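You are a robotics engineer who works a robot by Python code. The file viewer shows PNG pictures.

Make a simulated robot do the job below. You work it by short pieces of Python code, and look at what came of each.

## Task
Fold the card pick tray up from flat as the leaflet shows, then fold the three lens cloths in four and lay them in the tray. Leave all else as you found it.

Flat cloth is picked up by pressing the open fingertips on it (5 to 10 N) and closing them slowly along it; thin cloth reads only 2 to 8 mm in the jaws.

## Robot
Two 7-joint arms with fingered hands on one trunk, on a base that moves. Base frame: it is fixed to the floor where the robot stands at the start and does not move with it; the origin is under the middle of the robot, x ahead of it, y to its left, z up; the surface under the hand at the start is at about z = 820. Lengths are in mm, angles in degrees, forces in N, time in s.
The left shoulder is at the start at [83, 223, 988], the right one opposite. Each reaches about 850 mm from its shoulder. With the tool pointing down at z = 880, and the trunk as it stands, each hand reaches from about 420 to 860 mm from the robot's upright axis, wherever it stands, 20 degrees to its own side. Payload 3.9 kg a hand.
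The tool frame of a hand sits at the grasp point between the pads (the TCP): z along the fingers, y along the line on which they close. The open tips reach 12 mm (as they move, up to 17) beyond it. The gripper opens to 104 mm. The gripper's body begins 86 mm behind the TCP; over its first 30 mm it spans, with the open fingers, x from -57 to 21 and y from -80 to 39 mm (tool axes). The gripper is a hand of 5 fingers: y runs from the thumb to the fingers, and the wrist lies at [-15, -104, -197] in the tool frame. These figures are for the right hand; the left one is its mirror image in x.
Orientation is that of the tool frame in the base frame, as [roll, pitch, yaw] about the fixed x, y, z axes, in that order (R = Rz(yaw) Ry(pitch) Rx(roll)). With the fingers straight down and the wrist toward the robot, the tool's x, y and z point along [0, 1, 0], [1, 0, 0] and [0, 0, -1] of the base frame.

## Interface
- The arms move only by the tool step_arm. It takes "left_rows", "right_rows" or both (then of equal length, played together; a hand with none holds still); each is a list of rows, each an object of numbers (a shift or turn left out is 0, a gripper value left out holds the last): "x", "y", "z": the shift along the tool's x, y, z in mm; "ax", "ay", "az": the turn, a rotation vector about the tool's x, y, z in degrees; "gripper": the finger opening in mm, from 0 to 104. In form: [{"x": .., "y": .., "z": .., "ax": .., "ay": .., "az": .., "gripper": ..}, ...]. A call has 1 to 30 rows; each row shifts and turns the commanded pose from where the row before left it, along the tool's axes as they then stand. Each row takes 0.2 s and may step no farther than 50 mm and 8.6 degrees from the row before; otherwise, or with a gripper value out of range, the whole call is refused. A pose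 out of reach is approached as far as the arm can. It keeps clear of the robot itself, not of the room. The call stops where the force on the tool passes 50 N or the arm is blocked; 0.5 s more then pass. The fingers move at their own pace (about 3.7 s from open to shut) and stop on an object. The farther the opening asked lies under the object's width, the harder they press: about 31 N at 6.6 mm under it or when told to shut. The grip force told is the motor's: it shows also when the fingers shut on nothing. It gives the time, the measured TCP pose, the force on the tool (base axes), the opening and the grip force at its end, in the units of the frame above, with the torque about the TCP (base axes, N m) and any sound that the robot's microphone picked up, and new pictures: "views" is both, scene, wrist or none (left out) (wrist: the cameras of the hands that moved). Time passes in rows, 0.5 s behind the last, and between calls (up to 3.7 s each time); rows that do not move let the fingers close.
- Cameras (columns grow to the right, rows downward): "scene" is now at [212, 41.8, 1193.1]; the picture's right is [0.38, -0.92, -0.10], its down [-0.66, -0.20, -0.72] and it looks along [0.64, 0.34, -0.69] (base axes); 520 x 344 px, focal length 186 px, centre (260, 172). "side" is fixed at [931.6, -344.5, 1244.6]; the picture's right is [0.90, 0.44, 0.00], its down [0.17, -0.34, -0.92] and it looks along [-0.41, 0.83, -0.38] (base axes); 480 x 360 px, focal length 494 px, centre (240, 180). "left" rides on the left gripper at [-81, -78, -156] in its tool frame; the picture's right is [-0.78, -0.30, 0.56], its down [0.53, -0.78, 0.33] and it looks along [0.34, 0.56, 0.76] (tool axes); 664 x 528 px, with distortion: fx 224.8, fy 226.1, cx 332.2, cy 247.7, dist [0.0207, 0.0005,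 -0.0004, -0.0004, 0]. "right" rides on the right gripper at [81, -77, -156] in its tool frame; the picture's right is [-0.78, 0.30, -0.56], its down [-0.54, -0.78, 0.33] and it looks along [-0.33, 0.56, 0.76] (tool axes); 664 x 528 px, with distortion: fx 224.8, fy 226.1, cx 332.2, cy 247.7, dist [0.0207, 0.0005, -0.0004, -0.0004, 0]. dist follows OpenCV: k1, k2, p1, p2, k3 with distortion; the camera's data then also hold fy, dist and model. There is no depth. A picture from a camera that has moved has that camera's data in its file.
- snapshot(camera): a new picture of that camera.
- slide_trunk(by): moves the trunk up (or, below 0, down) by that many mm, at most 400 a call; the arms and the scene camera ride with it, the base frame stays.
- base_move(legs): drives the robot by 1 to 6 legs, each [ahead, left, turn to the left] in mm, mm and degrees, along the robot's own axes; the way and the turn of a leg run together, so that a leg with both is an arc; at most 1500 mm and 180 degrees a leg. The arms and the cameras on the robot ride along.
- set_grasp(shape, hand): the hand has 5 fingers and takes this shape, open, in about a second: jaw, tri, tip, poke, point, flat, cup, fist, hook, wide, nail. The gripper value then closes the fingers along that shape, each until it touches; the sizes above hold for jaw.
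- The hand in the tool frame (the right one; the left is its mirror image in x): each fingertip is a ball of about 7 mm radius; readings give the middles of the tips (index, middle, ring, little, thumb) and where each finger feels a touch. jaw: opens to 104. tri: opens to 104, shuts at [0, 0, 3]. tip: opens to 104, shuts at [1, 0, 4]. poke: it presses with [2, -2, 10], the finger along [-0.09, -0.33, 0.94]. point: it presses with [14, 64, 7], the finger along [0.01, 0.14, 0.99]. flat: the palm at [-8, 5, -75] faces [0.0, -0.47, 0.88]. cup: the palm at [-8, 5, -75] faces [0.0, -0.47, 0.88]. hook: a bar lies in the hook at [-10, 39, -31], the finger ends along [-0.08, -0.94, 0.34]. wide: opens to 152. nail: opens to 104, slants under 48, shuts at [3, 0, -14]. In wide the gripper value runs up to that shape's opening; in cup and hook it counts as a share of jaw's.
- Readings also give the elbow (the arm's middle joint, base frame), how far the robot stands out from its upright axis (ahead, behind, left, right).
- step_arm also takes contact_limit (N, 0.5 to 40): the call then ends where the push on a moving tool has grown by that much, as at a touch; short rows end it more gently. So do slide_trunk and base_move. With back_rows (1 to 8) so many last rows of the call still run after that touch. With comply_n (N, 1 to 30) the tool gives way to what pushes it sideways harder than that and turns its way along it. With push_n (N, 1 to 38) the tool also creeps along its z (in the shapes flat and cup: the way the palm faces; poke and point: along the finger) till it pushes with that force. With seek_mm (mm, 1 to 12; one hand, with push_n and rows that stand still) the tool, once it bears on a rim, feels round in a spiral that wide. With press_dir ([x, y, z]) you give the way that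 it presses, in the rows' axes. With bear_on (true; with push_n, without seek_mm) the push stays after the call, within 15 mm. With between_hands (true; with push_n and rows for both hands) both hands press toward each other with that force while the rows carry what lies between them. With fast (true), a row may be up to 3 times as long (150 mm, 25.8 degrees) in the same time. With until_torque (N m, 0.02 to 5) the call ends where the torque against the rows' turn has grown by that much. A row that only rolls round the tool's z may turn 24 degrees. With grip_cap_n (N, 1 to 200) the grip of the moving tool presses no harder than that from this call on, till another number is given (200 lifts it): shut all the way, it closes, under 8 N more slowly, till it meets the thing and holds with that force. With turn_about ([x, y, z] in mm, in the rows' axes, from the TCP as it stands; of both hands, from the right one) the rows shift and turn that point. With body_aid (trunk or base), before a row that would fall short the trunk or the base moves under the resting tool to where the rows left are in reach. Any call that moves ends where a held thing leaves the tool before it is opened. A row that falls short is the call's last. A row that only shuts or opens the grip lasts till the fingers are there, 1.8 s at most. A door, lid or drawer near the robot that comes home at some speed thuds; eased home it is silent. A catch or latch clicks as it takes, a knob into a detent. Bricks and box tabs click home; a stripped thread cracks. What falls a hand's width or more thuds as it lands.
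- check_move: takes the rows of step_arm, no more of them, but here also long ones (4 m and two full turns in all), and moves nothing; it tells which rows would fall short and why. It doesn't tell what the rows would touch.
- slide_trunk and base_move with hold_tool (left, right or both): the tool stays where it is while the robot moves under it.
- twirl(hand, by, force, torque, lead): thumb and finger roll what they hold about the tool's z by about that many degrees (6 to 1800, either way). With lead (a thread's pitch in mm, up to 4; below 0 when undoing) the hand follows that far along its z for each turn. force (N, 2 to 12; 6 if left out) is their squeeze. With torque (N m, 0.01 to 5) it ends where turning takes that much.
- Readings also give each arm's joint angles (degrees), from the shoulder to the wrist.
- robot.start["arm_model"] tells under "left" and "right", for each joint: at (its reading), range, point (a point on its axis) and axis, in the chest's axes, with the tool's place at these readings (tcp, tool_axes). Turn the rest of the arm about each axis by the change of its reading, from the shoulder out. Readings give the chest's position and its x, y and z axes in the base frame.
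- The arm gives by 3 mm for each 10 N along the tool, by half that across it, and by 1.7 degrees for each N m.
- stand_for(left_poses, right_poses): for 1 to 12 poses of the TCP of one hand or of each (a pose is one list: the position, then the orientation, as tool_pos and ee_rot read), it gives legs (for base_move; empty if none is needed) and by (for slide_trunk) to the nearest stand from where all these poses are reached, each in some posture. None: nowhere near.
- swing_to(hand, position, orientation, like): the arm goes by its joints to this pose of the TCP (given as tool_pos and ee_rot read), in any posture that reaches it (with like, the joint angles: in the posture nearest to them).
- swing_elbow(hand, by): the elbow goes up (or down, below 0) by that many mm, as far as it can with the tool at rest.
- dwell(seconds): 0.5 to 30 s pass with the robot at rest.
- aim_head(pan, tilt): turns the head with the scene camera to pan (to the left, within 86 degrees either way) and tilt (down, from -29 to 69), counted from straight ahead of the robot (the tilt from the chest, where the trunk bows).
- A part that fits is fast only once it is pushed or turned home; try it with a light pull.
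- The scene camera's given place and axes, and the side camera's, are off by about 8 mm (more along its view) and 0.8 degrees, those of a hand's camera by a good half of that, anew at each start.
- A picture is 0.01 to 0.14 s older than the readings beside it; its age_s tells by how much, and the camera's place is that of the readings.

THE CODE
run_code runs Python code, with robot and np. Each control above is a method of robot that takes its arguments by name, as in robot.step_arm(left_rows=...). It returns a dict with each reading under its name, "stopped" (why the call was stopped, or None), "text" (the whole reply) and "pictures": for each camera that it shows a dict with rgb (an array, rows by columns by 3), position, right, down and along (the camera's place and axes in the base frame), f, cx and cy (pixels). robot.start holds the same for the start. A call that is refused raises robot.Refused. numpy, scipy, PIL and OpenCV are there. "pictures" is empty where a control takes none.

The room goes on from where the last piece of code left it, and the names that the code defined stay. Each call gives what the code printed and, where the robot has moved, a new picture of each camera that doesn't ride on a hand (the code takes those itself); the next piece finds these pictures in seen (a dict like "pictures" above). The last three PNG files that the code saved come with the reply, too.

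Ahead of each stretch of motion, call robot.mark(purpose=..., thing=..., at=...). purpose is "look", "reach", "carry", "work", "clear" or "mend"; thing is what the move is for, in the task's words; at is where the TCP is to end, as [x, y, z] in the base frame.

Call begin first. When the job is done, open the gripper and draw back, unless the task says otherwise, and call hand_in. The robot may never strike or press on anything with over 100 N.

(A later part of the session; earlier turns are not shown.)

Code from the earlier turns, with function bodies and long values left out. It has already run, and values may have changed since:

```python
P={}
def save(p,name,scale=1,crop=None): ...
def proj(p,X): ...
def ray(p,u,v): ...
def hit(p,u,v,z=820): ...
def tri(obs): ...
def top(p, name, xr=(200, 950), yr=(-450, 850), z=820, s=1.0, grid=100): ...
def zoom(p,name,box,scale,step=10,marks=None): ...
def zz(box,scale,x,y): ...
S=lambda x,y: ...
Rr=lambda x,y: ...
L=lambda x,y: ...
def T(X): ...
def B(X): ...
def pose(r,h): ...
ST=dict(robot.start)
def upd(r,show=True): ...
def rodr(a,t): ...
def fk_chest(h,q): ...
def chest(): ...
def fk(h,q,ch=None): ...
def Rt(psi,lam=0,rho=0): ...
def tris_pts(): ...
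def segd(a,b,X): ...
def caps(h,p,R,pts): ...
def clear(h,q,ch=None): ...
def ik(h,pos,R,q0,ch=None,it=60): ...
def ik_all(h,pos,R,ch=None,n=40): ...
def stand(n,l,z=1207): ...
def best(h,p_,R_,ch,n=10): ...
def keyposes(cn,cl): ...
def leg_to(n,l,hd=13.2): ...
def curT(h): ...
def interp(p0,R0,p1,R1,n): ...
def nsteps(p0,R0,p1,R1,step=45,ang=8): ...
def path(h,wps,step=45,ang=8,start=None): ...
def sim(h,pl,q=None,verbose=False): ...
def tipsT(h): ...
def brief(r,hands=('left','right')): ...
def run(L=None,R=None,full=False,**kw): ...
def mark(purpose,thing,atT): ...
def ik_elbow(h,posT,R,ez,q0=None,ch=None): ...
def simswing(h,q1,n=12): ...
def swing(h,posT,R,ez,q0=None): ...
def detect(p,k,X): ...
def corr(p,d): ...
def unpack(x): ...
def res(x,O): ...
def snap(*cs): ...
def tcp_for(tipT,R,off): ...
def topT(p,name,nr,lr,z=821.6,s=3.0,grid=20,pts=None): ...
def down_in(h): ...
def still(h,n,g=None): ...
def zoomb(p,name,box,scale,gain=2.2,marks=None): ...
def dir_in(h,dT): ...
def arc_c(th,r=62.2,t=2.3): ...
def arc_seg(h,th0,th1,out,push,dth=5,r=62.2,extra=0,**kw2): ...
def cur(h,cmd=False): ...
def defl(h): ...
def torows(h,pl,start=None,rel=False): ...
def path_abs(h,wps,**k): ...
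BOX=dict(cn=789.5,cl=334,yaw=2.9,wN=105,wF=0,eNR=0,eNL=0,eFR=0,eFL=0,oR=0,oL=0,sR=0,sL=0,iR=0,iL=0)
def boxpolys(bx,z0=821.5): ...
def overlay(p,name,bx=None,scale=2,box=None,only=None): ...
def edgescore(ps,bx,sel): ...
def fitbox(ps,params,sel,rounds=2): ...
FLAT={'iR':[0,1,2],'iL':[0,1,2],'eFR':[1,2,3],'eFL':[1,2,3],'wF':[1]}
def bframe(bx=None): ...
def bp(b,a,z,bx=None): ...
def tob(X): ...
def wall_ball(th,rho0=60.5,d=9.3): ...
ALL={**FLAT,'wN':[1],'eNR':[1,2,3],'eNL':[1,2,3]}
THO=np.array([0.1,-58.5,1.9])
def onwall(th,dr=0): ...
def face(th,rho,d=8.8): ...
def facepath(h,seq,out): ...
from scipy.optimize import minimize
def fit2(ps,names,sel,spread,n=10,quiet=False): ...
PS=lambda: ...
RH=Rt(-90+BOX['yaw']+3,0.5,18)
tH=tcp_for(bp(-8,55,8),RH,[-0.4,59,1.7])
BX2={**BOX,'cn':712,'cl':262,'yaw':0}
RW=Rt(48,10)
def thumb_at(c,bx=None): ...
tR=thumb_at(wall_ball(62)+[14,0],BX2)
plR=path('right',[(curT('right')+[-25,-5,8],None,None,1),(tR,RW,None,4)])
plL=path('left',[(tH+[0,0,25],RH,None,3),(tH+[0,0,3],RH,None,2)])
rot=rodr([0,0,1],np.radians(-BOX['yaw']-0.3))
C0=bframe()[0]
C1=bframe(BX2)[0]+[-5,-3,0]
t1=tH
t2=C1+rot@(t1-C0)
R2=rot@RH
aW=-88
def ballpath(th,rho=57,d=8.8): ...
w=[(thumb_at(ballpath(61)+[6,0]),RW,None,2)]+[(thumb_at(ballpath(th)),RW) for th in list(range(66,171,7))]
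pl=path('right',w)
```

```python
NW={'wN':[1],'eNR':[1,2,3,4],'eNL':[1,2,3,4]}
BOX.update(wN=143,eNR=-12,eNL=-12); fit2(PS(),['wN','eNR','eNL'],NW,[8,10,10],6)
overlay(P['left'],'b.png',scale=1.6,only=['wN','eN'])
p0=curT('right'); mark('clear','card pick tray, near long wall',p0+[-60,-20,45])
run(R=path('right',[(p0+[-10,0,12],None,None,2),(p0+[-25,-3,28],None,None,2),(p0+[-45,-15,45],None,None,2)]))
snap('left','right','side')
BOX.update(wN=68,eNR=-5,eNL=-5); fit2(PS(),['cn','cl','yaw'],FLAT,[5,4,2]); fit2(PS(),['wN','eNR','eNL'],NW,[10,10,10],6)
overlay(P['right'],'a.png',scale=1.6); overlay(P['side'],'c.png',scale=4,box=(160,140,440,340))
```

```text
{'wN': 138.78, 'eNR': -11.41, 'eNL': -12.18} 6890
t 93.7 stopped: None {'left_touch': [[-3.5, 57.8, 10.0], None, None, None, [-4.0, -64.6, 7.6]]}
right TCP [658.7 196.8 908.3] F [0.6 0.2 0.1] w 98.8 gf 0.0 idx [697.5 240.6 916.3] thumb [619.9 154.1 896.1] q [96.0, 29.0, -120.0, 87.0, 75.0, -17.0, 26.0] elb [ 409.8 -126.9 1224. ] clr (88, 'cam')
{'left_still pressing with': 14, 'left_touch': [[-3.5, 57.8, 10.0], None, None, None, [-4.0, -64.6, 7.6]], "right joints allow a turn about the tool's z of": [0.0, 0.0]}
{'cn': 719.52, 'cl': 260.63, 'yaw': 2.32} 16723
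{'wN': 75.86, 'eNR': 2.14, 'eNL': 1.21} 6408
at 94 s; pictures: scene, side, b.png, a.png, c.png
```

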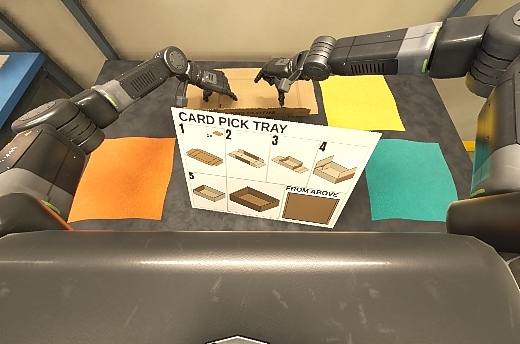

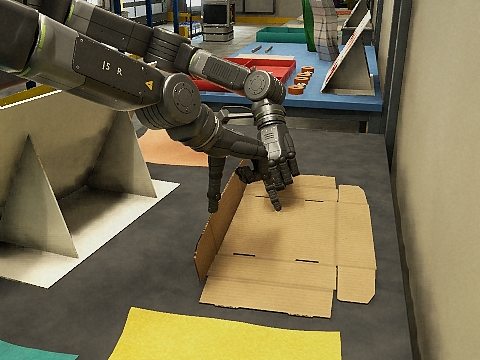

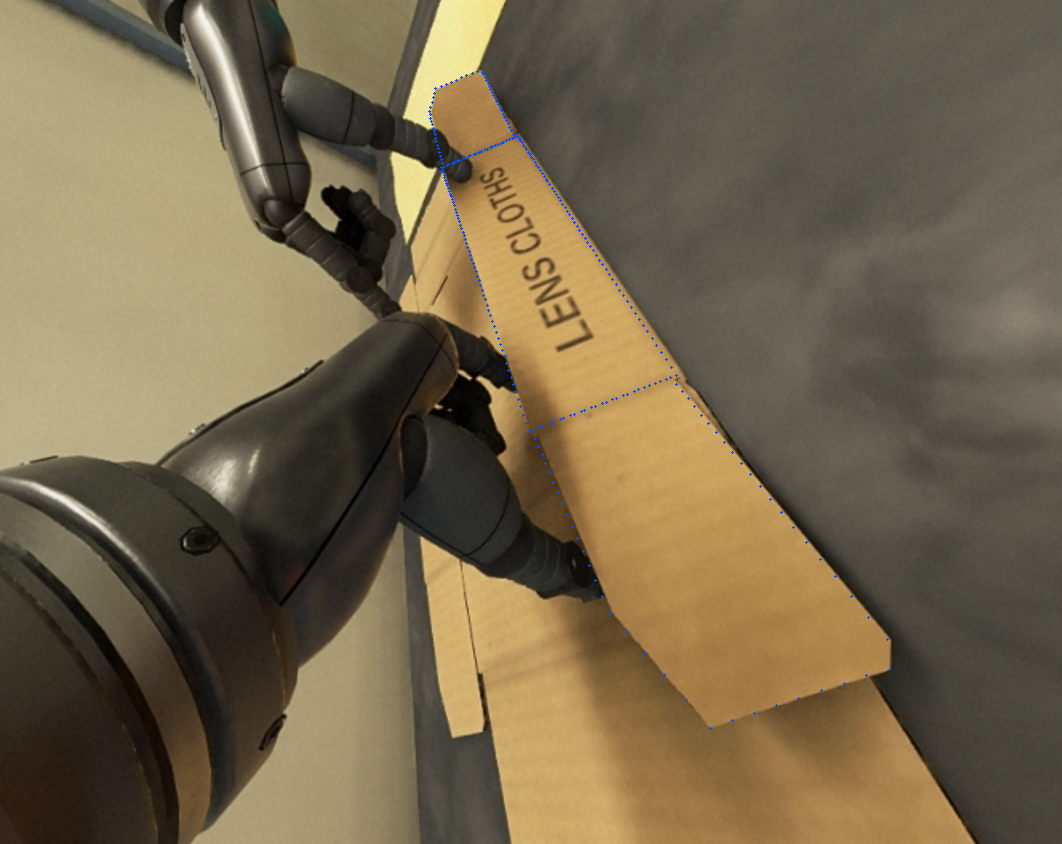

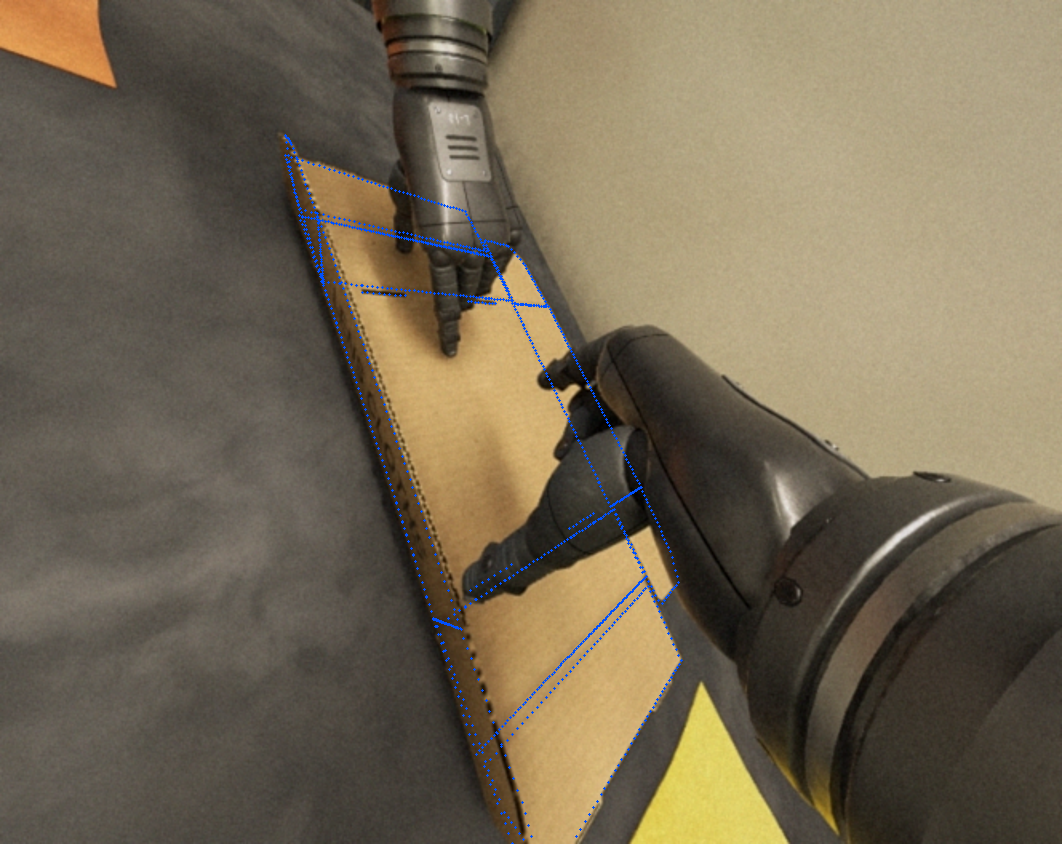

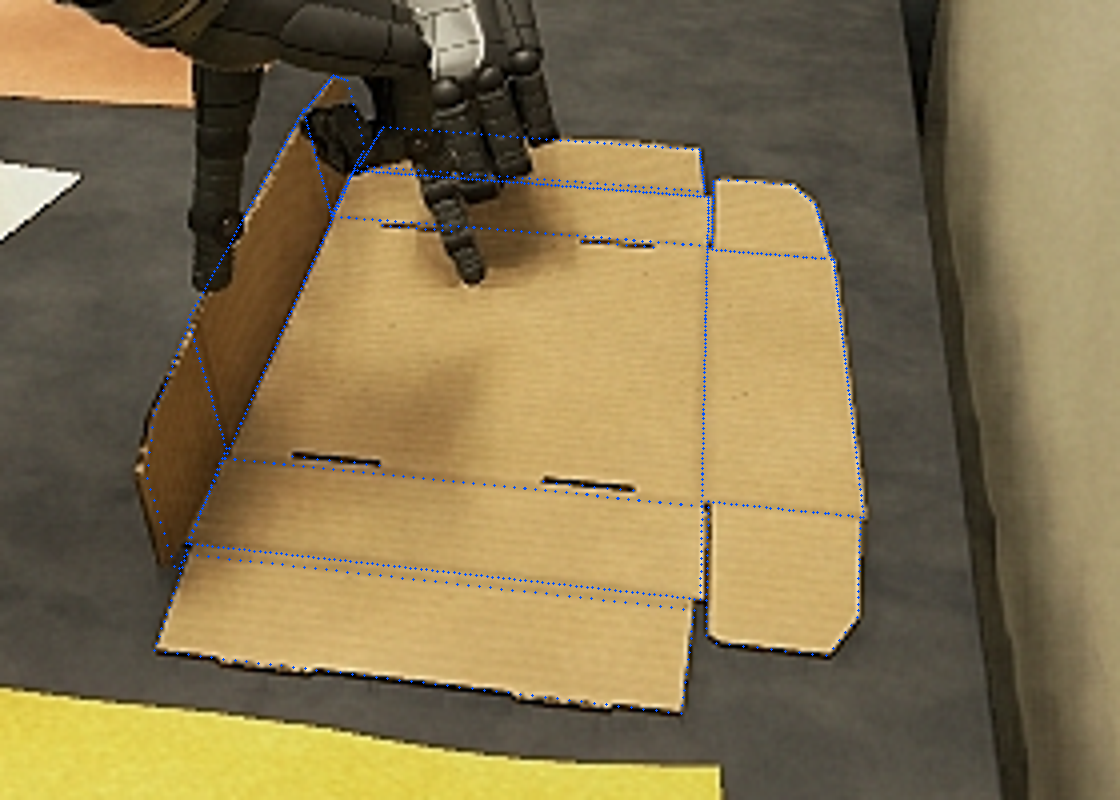

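```python
IDX_L=np.array([-1.0,30.2,-13.7]); IDXO=np.array([-0.4,59,1.7])
for cn in(612,630):
    BX2={**BOX,'cn':cn,'cl':255,'yaw':0}
    for psi,lam,rho,a_ in [(-40,-7,0,30),(-40,-7,0,60),(-30,-6,0,40),(-40,-5,8,40)]:
        R_=Rt(psi,lam,rho); t=tcp_for(bp(166,a_,6,BX2),R_,IDX_L)
        print(cn,psi,lam,rho,a_,t,end=' '); sim('left',path('left',[(curT('left')+[cn-720,0,0],),(t+[0,0,60],R_),(t,R_)]))
    for psi,rho,a_ in [(90,0,30),(90,0,55),(80,-8,55)]:
        R_=Rt(psi,0,rho); t=tcp_for(bp(-25,a_,8,BX2),R_,IDXO)
        print(cn,'hold',psi,rho,a_,t,end=' '); sim('right',path('right',[(t+[0,0,70],R_),(t,R_)]))
```

```text
612 -40 -7 0 30 [754.4 306.1 817.6] left n 12 worst (-12, 'upper') end (-12, 'upper') q [ 71.   4. -76.  27.  81. -49. -23.] elbow [ 423.5  464.1 1098.6] err 0.2 margin 25
612 -40 -7 0 60 [754.4 336.1 817.6] left n 12 worst (13, 'upper') end (13, 'upper') q [ 70.   9. -76.  31.  82. -50. -24.] elbow [ 421.6  489.2 1097.2] err 0.1 margin 29
612 -30 -6 0 40 [751.2 311.6 817. ] left n 13 worst (13, 'fore') end (13, 'fore') q [ 69.   9. -77.  39.  70. -48.  -1.] elbow [ 418.4  493.1 1089.9] err 0.2 margin 32
612 -40 -5 8 40 [755.9 317.3 816.8] left n 12 worst (17, 'fore') end (17, 'fore') q [ 69.  10. -78.  42.  68. -46. -11.] elbow [ 417.5  498.7 1089.2] err 0.1 margin 33
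612 hold 90 0 30 [586.6 226.  831.2] right n 8 worst (38, 'upper') end (38, 'upper') q [  79.   22. -104.   73.  117.  -43.  -55.] elbow [ 416.9  -94.  1139.4] err 0.1 margin 43
612 hold 90 0 55 [586.6 251.  831.2] right n 8 worst (26, 'upper') end (26, 'upper') q [  79.   19. -105.   72.  116.  -42.  -53.] elbow [ 422.8  -74.6 1138. ] err 0.1 margin 42
612 hold 80 -8 55 [576.1 252.  831.1] right n 7 worst (28, 'cam') end (58, 'fore') q [  90.   19. -122.   87.   95.  -20.  -18.] elbow [ 429.   -78.2 1191.8] err 0.2 margin 25
630 -40 -7 0 30 [772.4 306.1 817.6] left n 12 worst (-30, 'upper') end (-30, 'upper') q [ 73.  -5. -73.   7.  87. -48. -36.] elbow [ 425.   412.3 1114. ] err 5.7 margin 5
630 -40 -7 0 60 [772.4 336.1 817.6] left n 12 worst (-29, 'upper') end (-29, 'upper') q [ 73.  -2. -72.   7.  89. -49. -40.] elbow [ 426.9  427.6 1114. ] err 3.1 margin 5
630 -30 -6 0 40 [769.2 311.6 817. ] left n 13 worst (-20, 'upper') end (-20, 'upper') q [ 71.   3. -76.  24.  76. -46. -12.] elbow [ 423.9  455.  1099.9] err 0.2 margin 22
630 -40 -5 8 40 [773.9 317.3 816.8] left n 12 worst (-10, 'upper') end (-10, 'upper') q [ 71.   5. -77.  29.  74. -45. -20.] elbow [ 422.9  466.1 1097. ] err 0.2 margin 27
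630 hold 90 0 30 [604.6 226.  831.2] right n 8 worst (28, 'upper') end (28, 'upper') q [  78.   20. -102.   68.  118.  -45.  -59.] elbow [ 419.5  -82.6 1134. ] err 0.1 margin 43
630 hold 90 0 55 [604.6 251.  831.2] right n 8 worst (17, 'upper') end (17, 'upper') q [  78.   17. -103.   66.  118.  -45.  -57.] elbow [ 424.6  -63.2 1132.6] err 0.1 margin 40
630 hold 80 -8 55 [594.1 252.  831.1] right n 7 worst (44, 'cam') end (55, 'upper') q [  88.   19. -118.   82.  100.  -23.  -26.] elbow [ 428.3  -77.2 1178.2] err 0.1 margin 29
at 94 s; pictures: none, as the robot has not moved
```

```python
def drag_path(h,cn,cl,yaw,n=9,lag=6):
    C0=bframe()[0]; C1=np.array([cn,cl,821.5]); d=C1-C0; C1=C1+lag*d/np.linalg.norm(d)
    rot=rodr([0,0,1],np.radians(yaw-BOX['yaw'])); t1=curT(h); R1=cur(h)[1]; t2=C1+rot@(t1-C0)
    return path(h,[(t1+(t2-t1)*0.05,None,None,1),(t2,rot@R1,None,n),(None,None,None,1)])
pl=drag_path('left',614,255,-0.5); sim('left',pl)
mark('carry','card pick tray',T(pl[-1][0]))
run(L=pl,push_n=14,press_dir=down_in('left'))
snap('left','right','side')
BOX.update(cn=615,cl=255,yaw=0,eNR=0,eNL=0)
fit2(PS(),['cn','cl','yaw'],FLAT,[10,8,3]); fit2(PS(),['wN'],NW,[10],2)
overlay(P['left'],'a.png',scale=1.6); overlay(P['side'],'c.png',scale=4,box=(100,140,380,340))
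RHr=Rt(80,0,-8); tHr=tcp_for(bp(-22,52,8),RHr,IDXO)
plR=path('right',[(tHr+[25,-25,75],Rt(72,3,-5),None,4),(tHr+[0,0,25],RHr,None,2),(tHr+[0,0,3],RHr,None,2)]); sim('right',plR)
RWl=Rt(-40,-6,14); tWl=tcp_for(bp(174,60,14),RWl,IDX_L)
plL=path('left',[(curT('left')+[8,15,40],None,None,1),(tWl+[-50,45,65],Rt(-55,-3,15),70,4),(tWl+[0,0,25],RWl,46,3)]); sim('left',plL,verbose=True)
for ez in(1120,1150,1180):
    q,e=ik_elbow('left',tWl,RWl,ez); print(ez,np.round(q),clear('left',q),round(e,1))
```

```text
left n 11 worst (54, 'cam') end (54, 'cam') q [ 59.  45. -78.  92.  87. -42. -59.] elbow [ 325.4  676.8 1082.6] err 0.1 margin 52
t 96.6 stopped: None {'left_touch': [[-4.2, 56.7, 10.4], None, None, None, [-2.4, -61.9, 8.3]]}
left TCP [594.4 368.1 832.9] F [ 4.2  0.3 14.7] w 85.3 gf 0.1 idx [594.4 315.2 829.1] thumb [595.5 423.9 831.2] q [58.0, 45.0, -76.0, 92.0, 86.0, -43.0, -60.0] elb [ 323.4  678.1 1077. ] clr (56, 'cam')
{'left_touch': [[-4.2, 56.7, 10.4], None, None, None, [-2.4, -61.9, 8.3]], "left joints allow a turn about the tool's z of": [160.0, -170.0]}
{'cn': 627.78, 'cl': 256.63, 'yaw': 1.99} 17690
{'wN': 77.35} 6641
right n 8 worst (58, 'upper') end (58, 'upper') q [  88.   20. -118.   83.   99.  -23.  -25.] elbow [ 427.6  -80.6 1179.5] err 0.2 margin 29
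[602.4 383.1 872.9] [ 61.  47. -74.  94.  90. -47. -60.] (54, 'cam') [ 322.7  686.7 1095.6] 0.0
[627.6 384.7 876.5] [ 63.  45. -74.  90.  86. -47. -52.] (56, 'cam') [ 335.1  676.1 1098.3] 0.0
[652.8 386.3 880. ] [ 65.  42. -75.  86.  82. -47. -44.] (65, 'cam') [ 348.2  663.5 1101.4] 0.0
[677.9 387.9 883.6] [ 67.  39. -75.  81.  78. -48. -36.] (79, 'cam') [ 361.8  648.8 1104.9] 0.0
[703.1 389.5 887.1] [ 69.  35. -76.  76.  75. -49. -29.] (93, 'fore') [ 375.7  631.4 1109. ] 0.0
[728.3 391.1 890.7] [ 71.  31. -76.  69.  72. -50. -23.] (91, 'fore') [ 389.8  610.9 1113.8] 0.0
[745.  376.1 877.4] [ 72.  25. -77.  62.  68. -50. -18.] (76, 'fore') [ 402.9  581.8 1110.7] 0.0
[761.6 361.1 864. ] [ 72.  19. -78.  53.  66. -49. -14.] (55, 'fore') [ 414.4  547.5 1108.6] 0.1
[778.3 346.1 850.7] [ 73.  11. -79.  42.  65. -48. -12.] (27, 'fore') [ 423.7  504.7 1108.1] 0.0
left n 9 worst (27, 'fore') end (27, 'fore') q [ 73.  11. -79.  42.  65. -48. -12.] elbow [ 423.7  504.7 1108.1] err 0.1 margin 34
1120 [ 76.   9. -96.  36.  80. -40. -13.] (22, 'fore') 0.0
1150 [  83.    7. -119.   36.  103.  -32.  -13.] (31, 'fore') 0.0
1180 [  89.    2. -146.   36.  137.  -25.  -23.] (40, 'fore') 0.0
at 97 s; pictures: scene, side, a.png, c.png
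```

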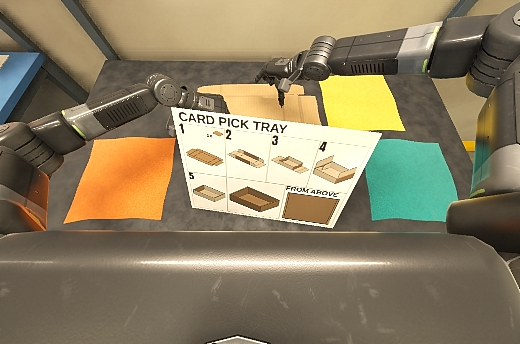

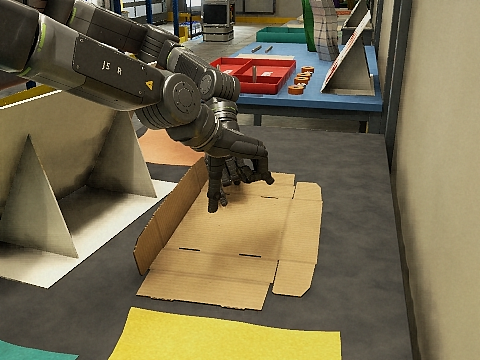

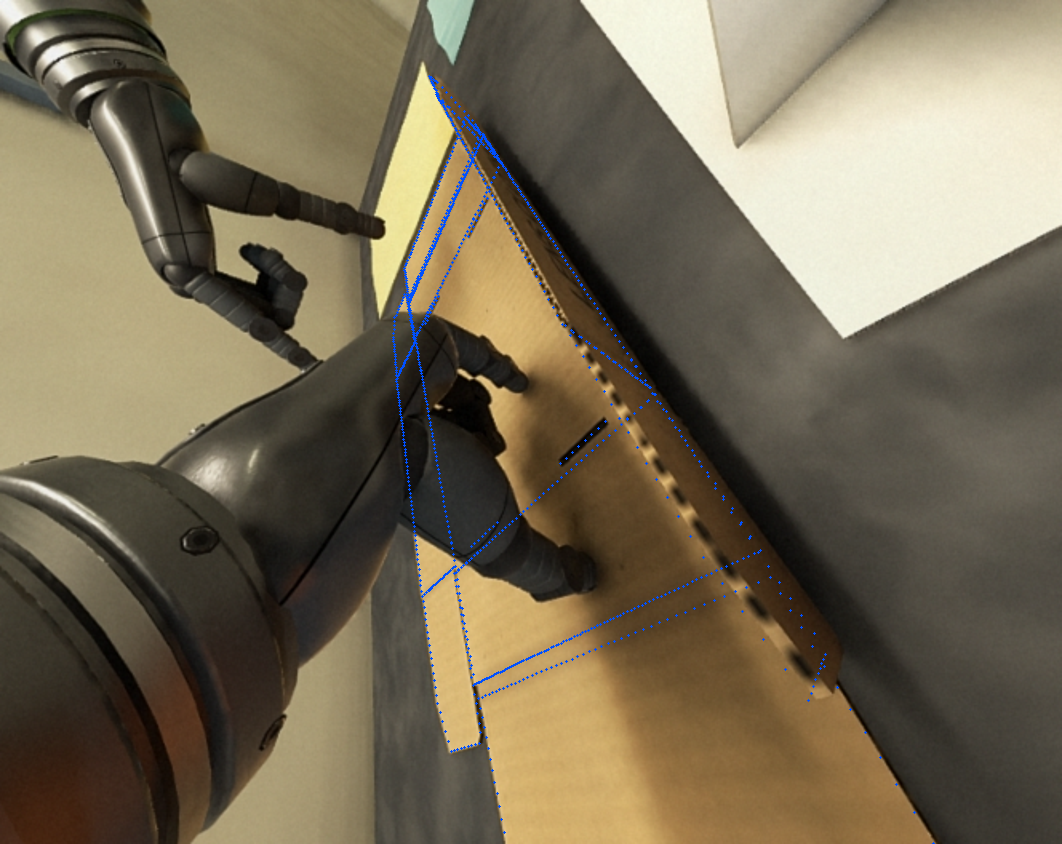

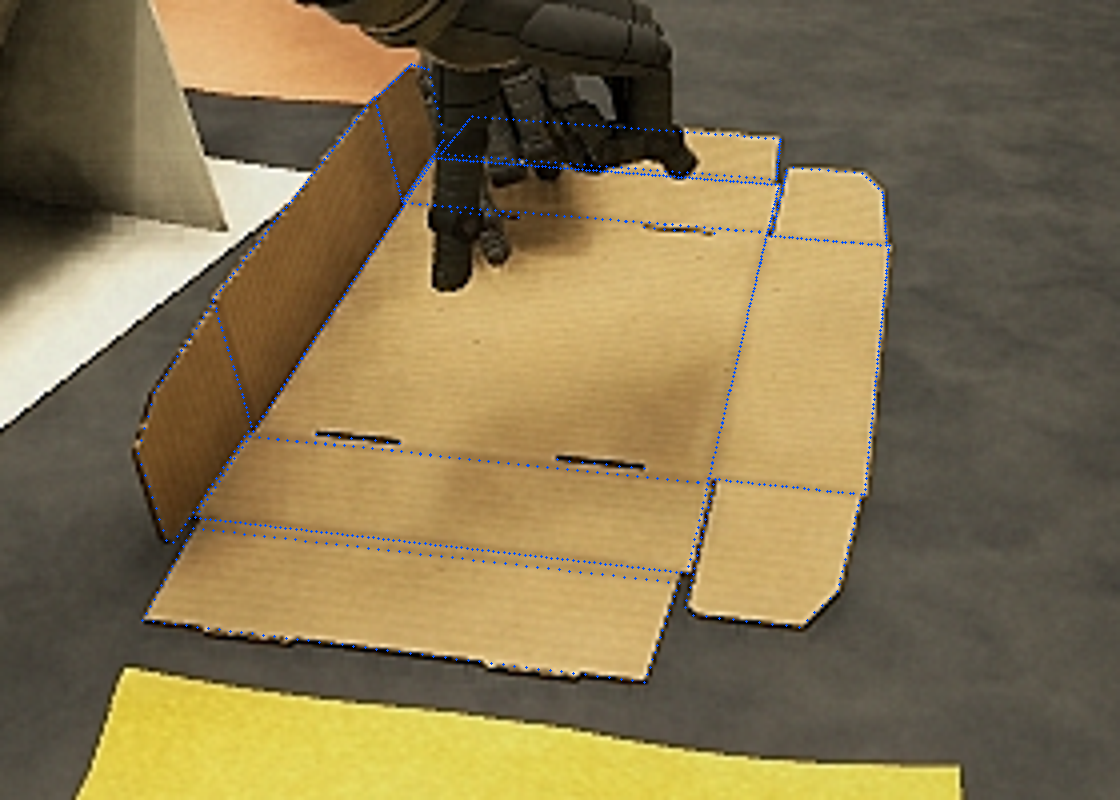

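```python
p0=curT('left'); pl=path('left',[(p0+[-28,-3,0],None,None,4),(None,None,None,1)]); sim('left',pl)
run(L=pl,push_n=14,press_dir=down_in('left'))
snap('left','right','side')
BOX.update(cn=603,cl=254)
fit2(PS(),['cn','cl','yaw'],FLAT,[6,5,2])
RHr=Rt(82,0,-8); tHr=tcp_for(bp(-15,55,8),RHr,IDXO)
plR=path('right',[(tHr+[28,-30,65],Rt(72,3,-5),None,4),(tHr+[3,-3,22],RHr,None,2),(tHr+[0,0,3],RHr,None,2)]); sim('right',plR)
RWl=Rt(-40,-6,14); tWl=tcp_for(bp(174,66,14),RWl,IDX_L)
plL=path('left',[(curT('left')+[10,18,38],None,None,1),(tWl+[-50,45,60],Rt(-55,-3,15),70,4),(tWl+[0,0,15],RWl,46,3)]); sim('left',plL)
for ez in(1120,1150,1180):
    q,e=ik_elbow('left',tWl,RWl,ez); print(ez,np.round(q),clear('left',q),round(e,1))
topT(P['side'],'c.png',(440,820),(-60,580),s=2)
```

```text
left n 5 worst (33, 'cam') end (33, 'cam') q [ 57.  48. -77.  99.  82. -41. -54.] elbow [ 310.6  688.7 1079. ] err 0.1 margin 45
t 100.1 stopped: None {'left_touch': [[-3.0, 55.4, 10.1], None, None, None, [-1.9, -63.7, 8.3]]}
left TCP [566.9 365.5 832.6] F [ 5.5  1.1 13.7] w 86.1 gf 0.0 idx [568.  314.9 830. ] thumb [567.8 422.5 831.8] q [56.0, 48.0, -76.0, 99.0, 82.0, -42.0, -54.0] elb [ 310.8  690.3 1077. ] clr (33, 'cam')
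{'left_touch': [[-3.0, 55.4, 10.1], None, None, None, [-1.9, -63.7, 8.3]], "left joints allow a turn about the tool's z of": [190.0, -170.0]}
{'cn': 602.81, 'cl': 255.7, 'yaw': 2.59} 17729
right n 8 worst (55, 'cam') end (57, 'fore') q [  89.   20. -120.   86.   97.  -22.  -24.] elbow [ 427.4  -83.5 1184.8] err 0.1 margin 27
left n 9 worst (38, 'cam') end (43, 'fore') q [ 69.  17. -77.  54.  59. -50.  -5.] elbow [ 412.3  538.7 1094.2] err 0.1 margin 40
1120 [ 75.  17. -95.  51.  70. -42.  -2.] (46, 'fore') 0.0
1150 [  82.   15. -111.   51.   82.  -35.    1.] (51, 'fore') 0.0
1180 [  88.   12. -128.   51.   98.  -27.    1.] (56, 'fore') 0.0
at 100 s; pictures: scene, side, c.png
```

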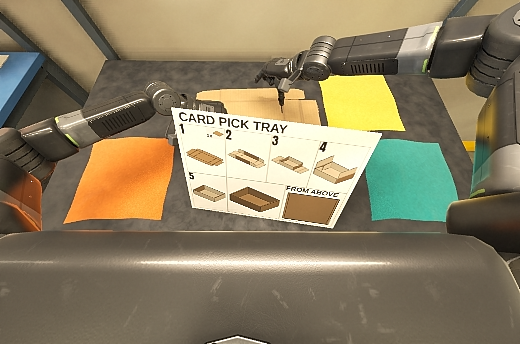

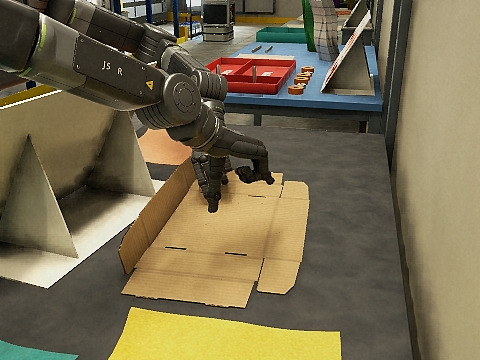

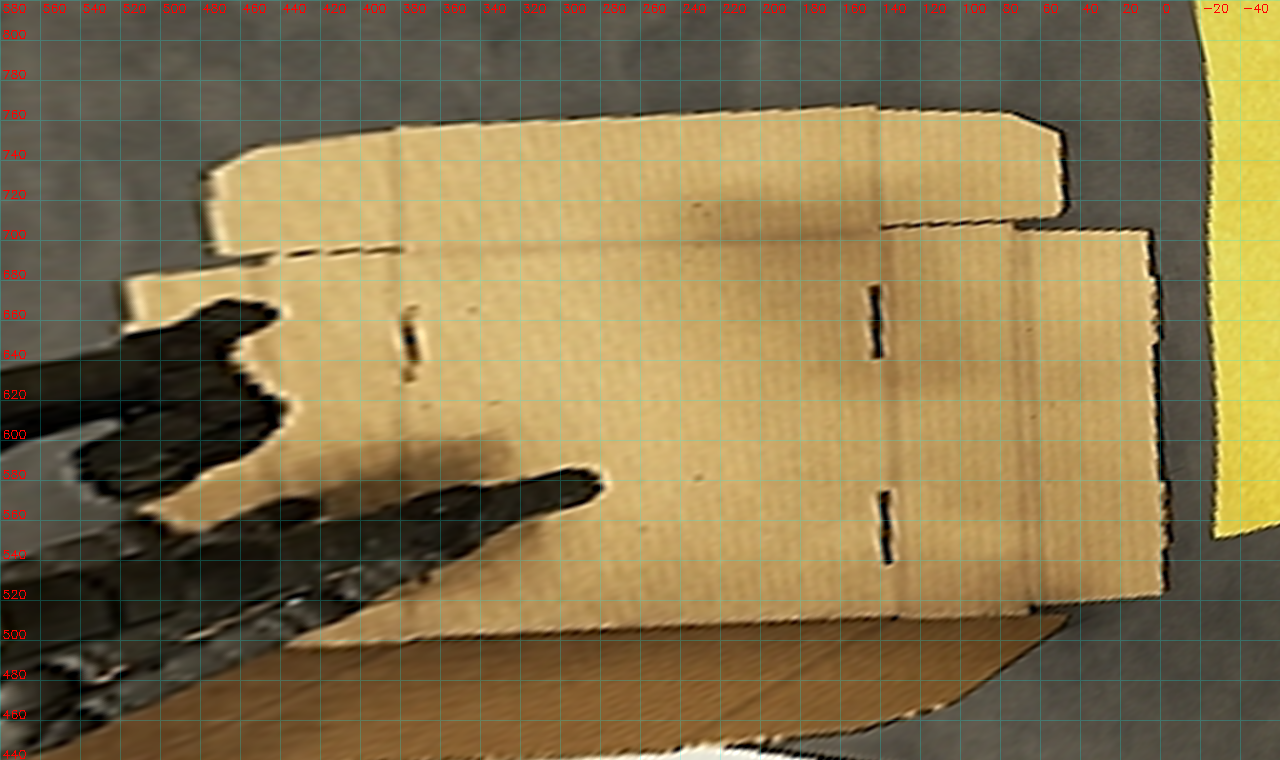

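```python
mark('reach','card pick tray, far long wall',tWl)
run(L=plL,R=still('right',2)+plR)
mark('work','card pick tray, hold the floor down',tHr)
run(R=still('right',6),push_n=18,press_dir=down_in('right'),bear_on=True)
print(ST['left_fingertips'],tob(tipsT('left')[0]),tob(tipsT('left')[4]),tob(tipsT('right')[0]),tob(tipsT('right')[4]))
snap('left','right','side')
fit2(PS(),['cn','cl','yaw'],FLAT,[3,3,1],4)
overlay(P['left'],'a.png',scale=1.6); overlay(P['right'],'b.png',scale=1.6)
```

```text
t 102.7 stopped: None {}
left TCP [747.2 352.9 828.6] F [-0.4 -0.4  0. ] w 44.5 gf 0.1 idx [767.4 329.5 837.9] thumb [723.8 367.8 846.5] q [68.0, 17.0, -78.0, 54.0, 58.0, -51.0, -5.0] elb [ 410.6  537.4 1089. ] clr (42, 'fore')
right TCP [576.2 250.9 833.4] F [0.4 0.2 0.3] w 104.0 gf 0.0 idx [584.3 309.4 830.9] thumb [568.  192.5 831.5] q [88.0, 21.0, -117.0, 87.0, 94.0, -24.0, -22.0] elb [ 425.3  -87.4 1179. ] clr (54, 'fore')
{"left joints allow a turn about the tool's z of": [30.0, -90.0], "right joints allow a turn about the tool's z of": [0.0, -110.0]}
t 104.5 stopped: None {'left_mean force': [-0.24, -0.42, 0.02], 'right_mean force': [-1.3, -2.08, 14.2], 'right_touch': [[0.9, 61.0, 6.7], None, None, None, [0.8, -64.0, 6.0]]}
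right TCP [576.9 252.6 829.1] F [-2.7 -2.9 19.7] w 98.8 gf 0.0 idx [585.1 310.5 826.5] thumb [568.1 191.2 827.9] q [86.0, 21.0, -117.0, 86.0, 94.0, -24.0, -23.0] elb [ 425.   -84.3 1173. ] clr (50, 'fore')
{'left_mean force': [-0.24, -0.42, 0.02], 'right_mean force': [-1.3, -2.08, 14.2], 'right_still pressing with': 18, 'right_touch': [[0.9, 61.0, 6.7], None, None, None, [0.8, -64.0, 6.0]], "right joints allow a turn about the tool's z of": [0.0, -110.0]}
[[-0.8, 30.3, -13.9], [8.8, -3.9, -47.1], [25.2, -7.3, -54.8], [36.5, -8.6, -61.3], [-1.2, -31.7, -14.9]] [168.   65.2  16.8] [122.6 106.6  25.4] [-15.2  55.5   5. ] [-37.6 -62.9   6.4]
{'cn': 599.7, 'cl': 258.53, 'yaw': 2.35} 14480
at 104 s; pictures: scene, side, a.png, b.png
```

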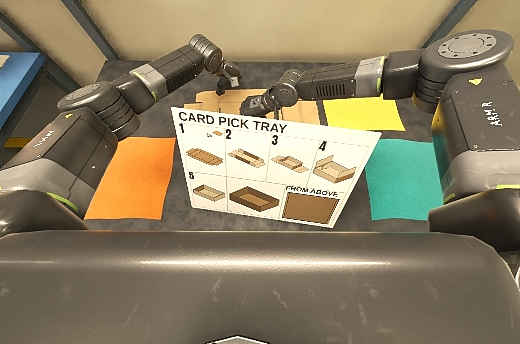

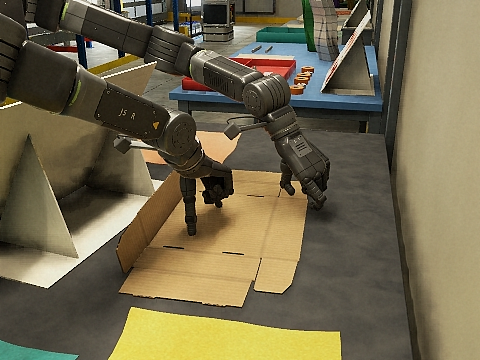

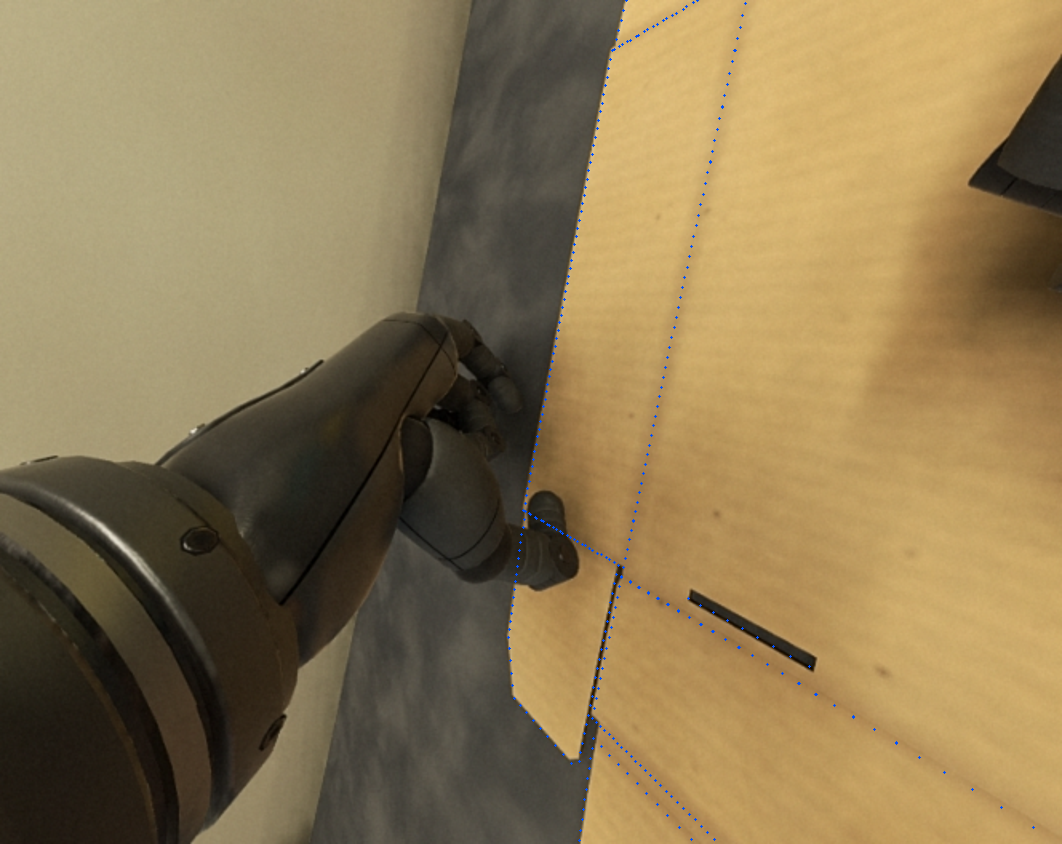

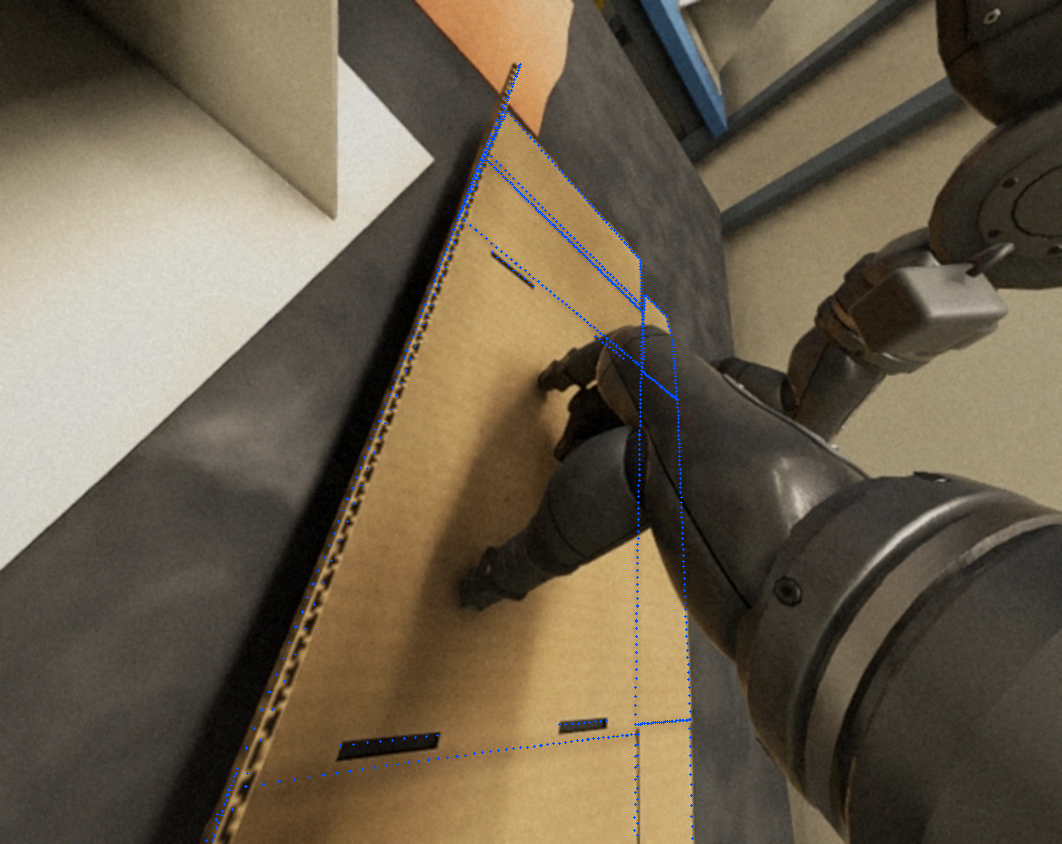

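```python
C,Bv,Av=bframe(); p0=curT('left'); print(tob(tipsT('left')[0]))
mark('work','card pick tray, far long wall',p0-14*Bv+[0,0,-10])
pl=path('left',[(p0+[0,0,-8]-1*Bv,None,None,2),(None,None,None,2),(p0+[0,0,-8]-14*Bv,None,None,7),(None,None,None,2)])
run(L=pl,push_n=3,press_dir=down_in('left'))
print(ST['left_fingertips'][0],tob(tipsT('left')[0]),T(ST['right_wrist_force']))
snap('left','right','side'); fit2(PS(),['cn','cl','yaw'],FLAT,[3,3,1],4); print(tob(tipsT('left')[0]))
overlay(P['left'],'a.png',scale=5,box=(260,180,400,340))
```

```text
[170.7  62.9  16.8]
t 107.6 stopped: None {'left_mean force': [7.07, 2.5, 3.91], 'left_touch': [[-3.6, 30.2, -6.3], None, None, None, None], 'right_mean force': [-0.79, -4.92, 18.53], 'right_touch': [[3.0, 64.3, 8.1], None, None, None, [4.7, -68.6, 7.3]]}
left TCP [735.8 352.2 819.9] F [8.7 0.2 3.5] w 47.3 gf 0.1 idx [760.8 327.6 828.6] thumb [709.8 367.6 837.7] q [67.0, 19.0, -78.0, 57.0, 55.0, -50.0, -2.0] elb [ 404.7  547.  1081. ] clr (44, 'fore')
{'left_mean force': [7.07, 2.5, 3.91], 'left_touch': [[-3.6, 30.2, -6.3], None, None, None, None], 'right_mean force': [-0.79, -4.92, 18.53], 'right_still pressing with': 18, 'right_touch': [[3.0, 64.3, 8.1], None, None, None, [4.7, -68.6, 7.3]], "left joints allow a turn about the tool's z of": [40.0, -100.0]}
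[0.2, 33.7, -13.1] [163.8  62.4   7.1] [-1.8 -3.7 18.3]
{'cn': 599.43, 'cl': 258.83, 'yaw': 2.4} 13459
[164.1  62.    7.1]
at 108 s; pictures: scene, side, a.png
```

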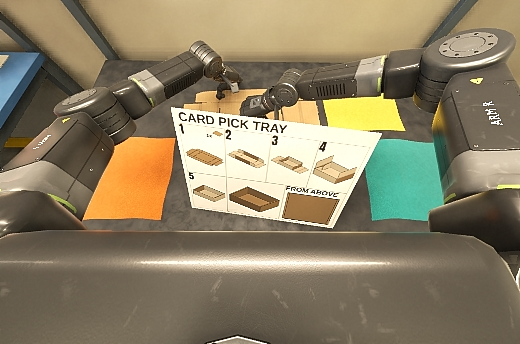

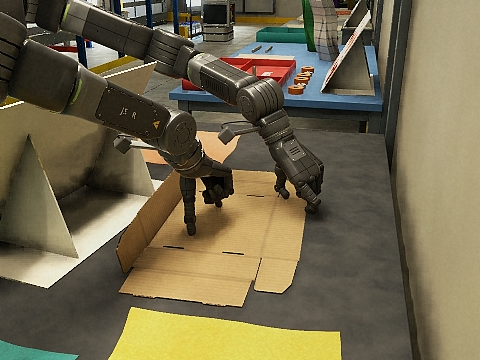

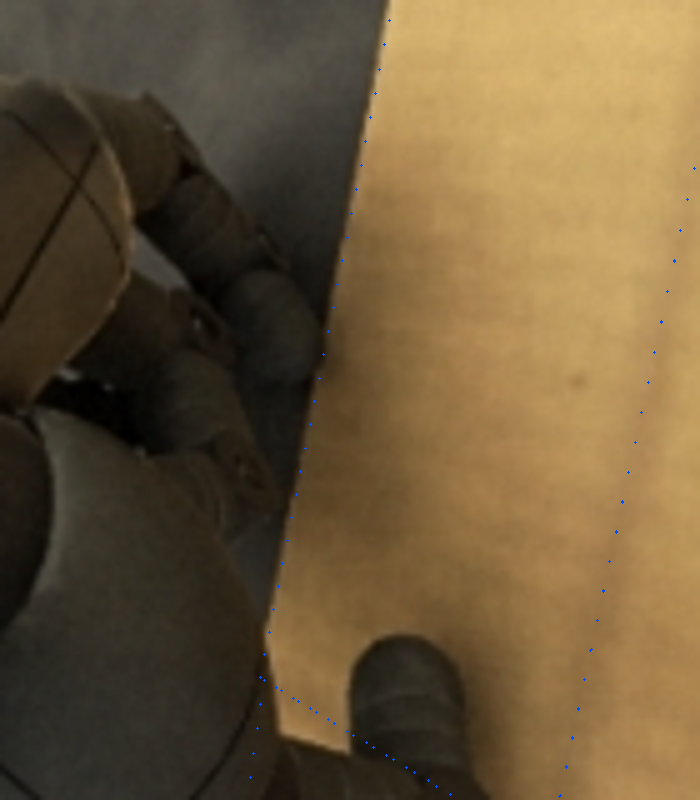

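```python
C,Bv,Av=bframe(); p0=curT('left')
pl=path('left',[(p0-0.8*Bv+[0,0,4],None,None,3),(p0-2.5*Bv+[0,0,13],None,None,3),(None,None,None,1)])
run(L=pl)
print(ST['left_fingertips'][0],tob(tipsT('left')[0]))
if T(ST['left_wrist_force'])[0]>4:
    arc_seg('left',10,38,Bv,7,dth=4); print(tob(tipsT('left')[0]))
    if np.linalg.norm(ST['left_wrist_force'])>3:
        arc_seg('left',38,66,Bv,4,dth=4.7); print(tob(tipsT('left')[0]))
snap('left','right','side')
save(P['left'],'a.png',1.5); save(P['right'],'b.png',1.5)
```

```text
t 111.6 stopped: None {'left_touch': [[-3.6, 27.1, -5.3], None, None, None, None], 'right_touch': [[3.0, 59.9, 8.7], None, None, None, [3.1, -67.0, 7.0]]}
left TCP [733.1 354.7 829.5] F [ 9.1  1.5 -2. ] w 45.5 gf 0.1 idx [753.5 331.6 839.2] thumb [707.1 370.  847.4] q [67.0, 20.0, -78.0, 60.0, 55.0, -52.0, -1.0] elb [ 405.   553.1 1085. ] clr (47, 'fore')
{'left_touch': [[-3.6, 27.1, -5.3], None, None, None, None], 'right_still pressing with': 18, 'right_touch': [[3.0, 59.9, 8.7], None, None, None, [3.1, -67.0, 7.0]], "left joints allow a turn about the tool's z of": [40.0, -100.0]}
[-1.2, 29.1, -14.1] [157.   66.3  17.7]
t 113.6 stopped: None {'right_touch': [[1.9, 58.2, 9.4], None, None, None, [3.2, -65.5, 7.5]]}
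left TCP [705.6 351.4 852.2] F [-0.3 -0.1 -0.4] w 45.5 gf 0.1 idx [725.8 328.1 862. ] thumb [679.8 367.  870.1] q [68.0, 24.0, -77.0, 71.0, 53.0, -57.0, 5.0] elb [ 397.6  578.5 1089. ] clr (47, 'fore')
{'right_still pressing with': 18, 'right_touch': [[1.9, 58.2, 9.4], None, None, None, [3.2, -65.5, 7.5]], "left joints allow a turn about the tool's z of": [60.0, -110.0]}
[129.2  63.9  40.5]
at 114 s; pictures: scene, side, a.png, b.png
```

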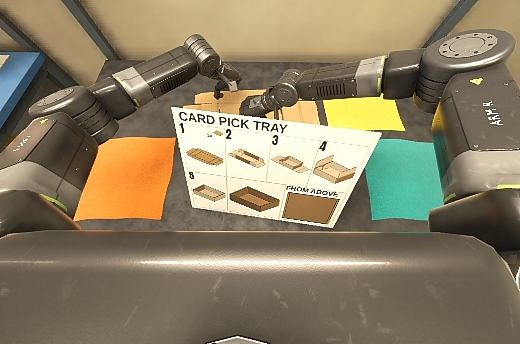

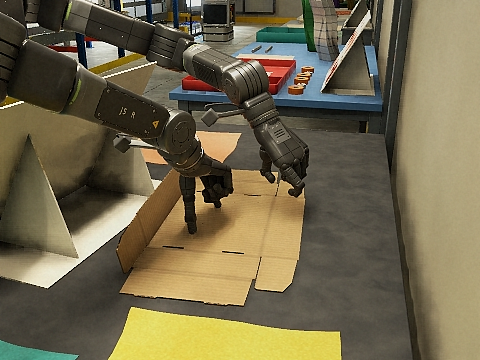

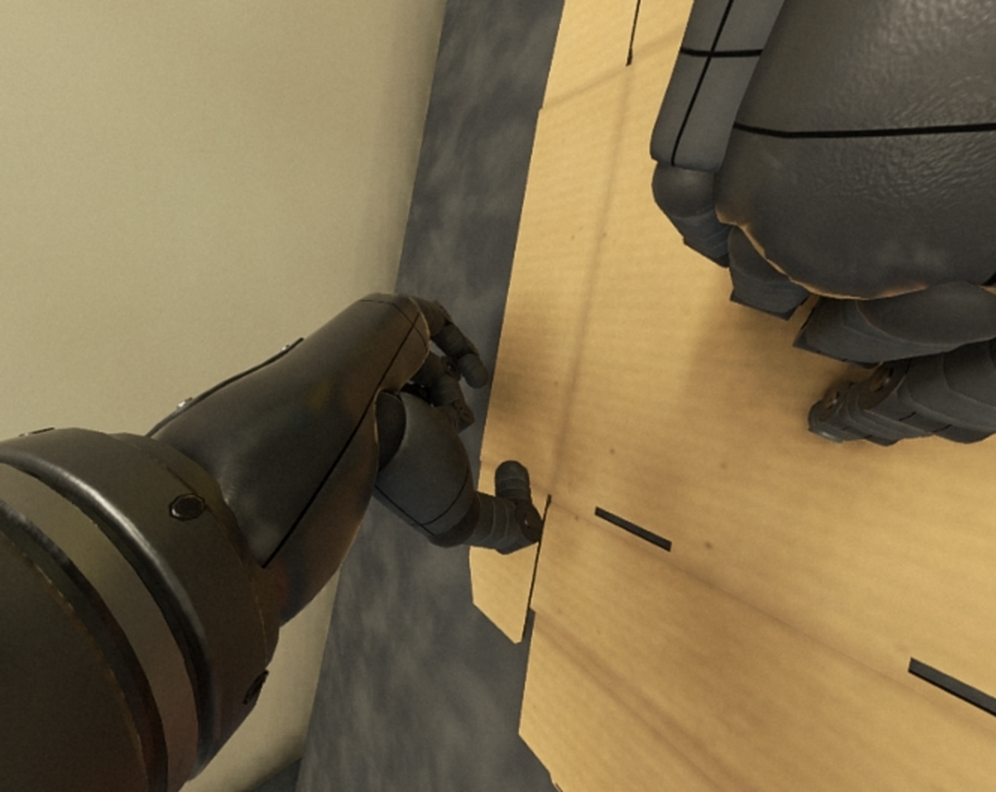

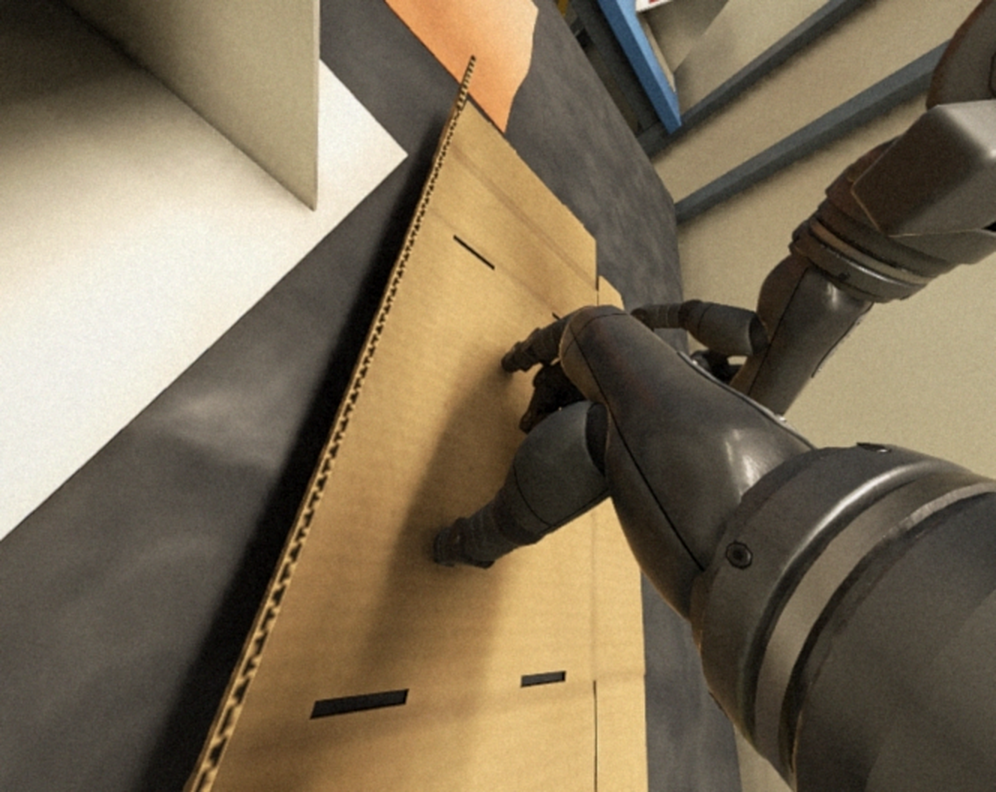

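```python
ENDS={'iR':[0,1,2],'iL':[0,1,2],'slotR1':[0],'slotR-1':[0],'slotL1':[0],'slotL-1':[0]}
FW={'wF':[1],'eFR':[1,2,3,4],'eFL':[1,2,3,4]}
fit2(PS(),['cn','cl','yaw'],ENDS,[3,3,1],4)
BOX['wF']=6; fit2(PS(),['wF'],FW,[8],3)
overlay(P['side'],'c.png',scale=7,box=(200,160,330,310))
overlay(P['left'],'a.png',scale=3,box=(250,0,550,500))
```

```text
{'cn': 595.99, 'cl': 260.73, 'yaw': 3.55} 8621
{'wF': -0.01} 8699
at 114 s; pictures: c.png, a.png
```

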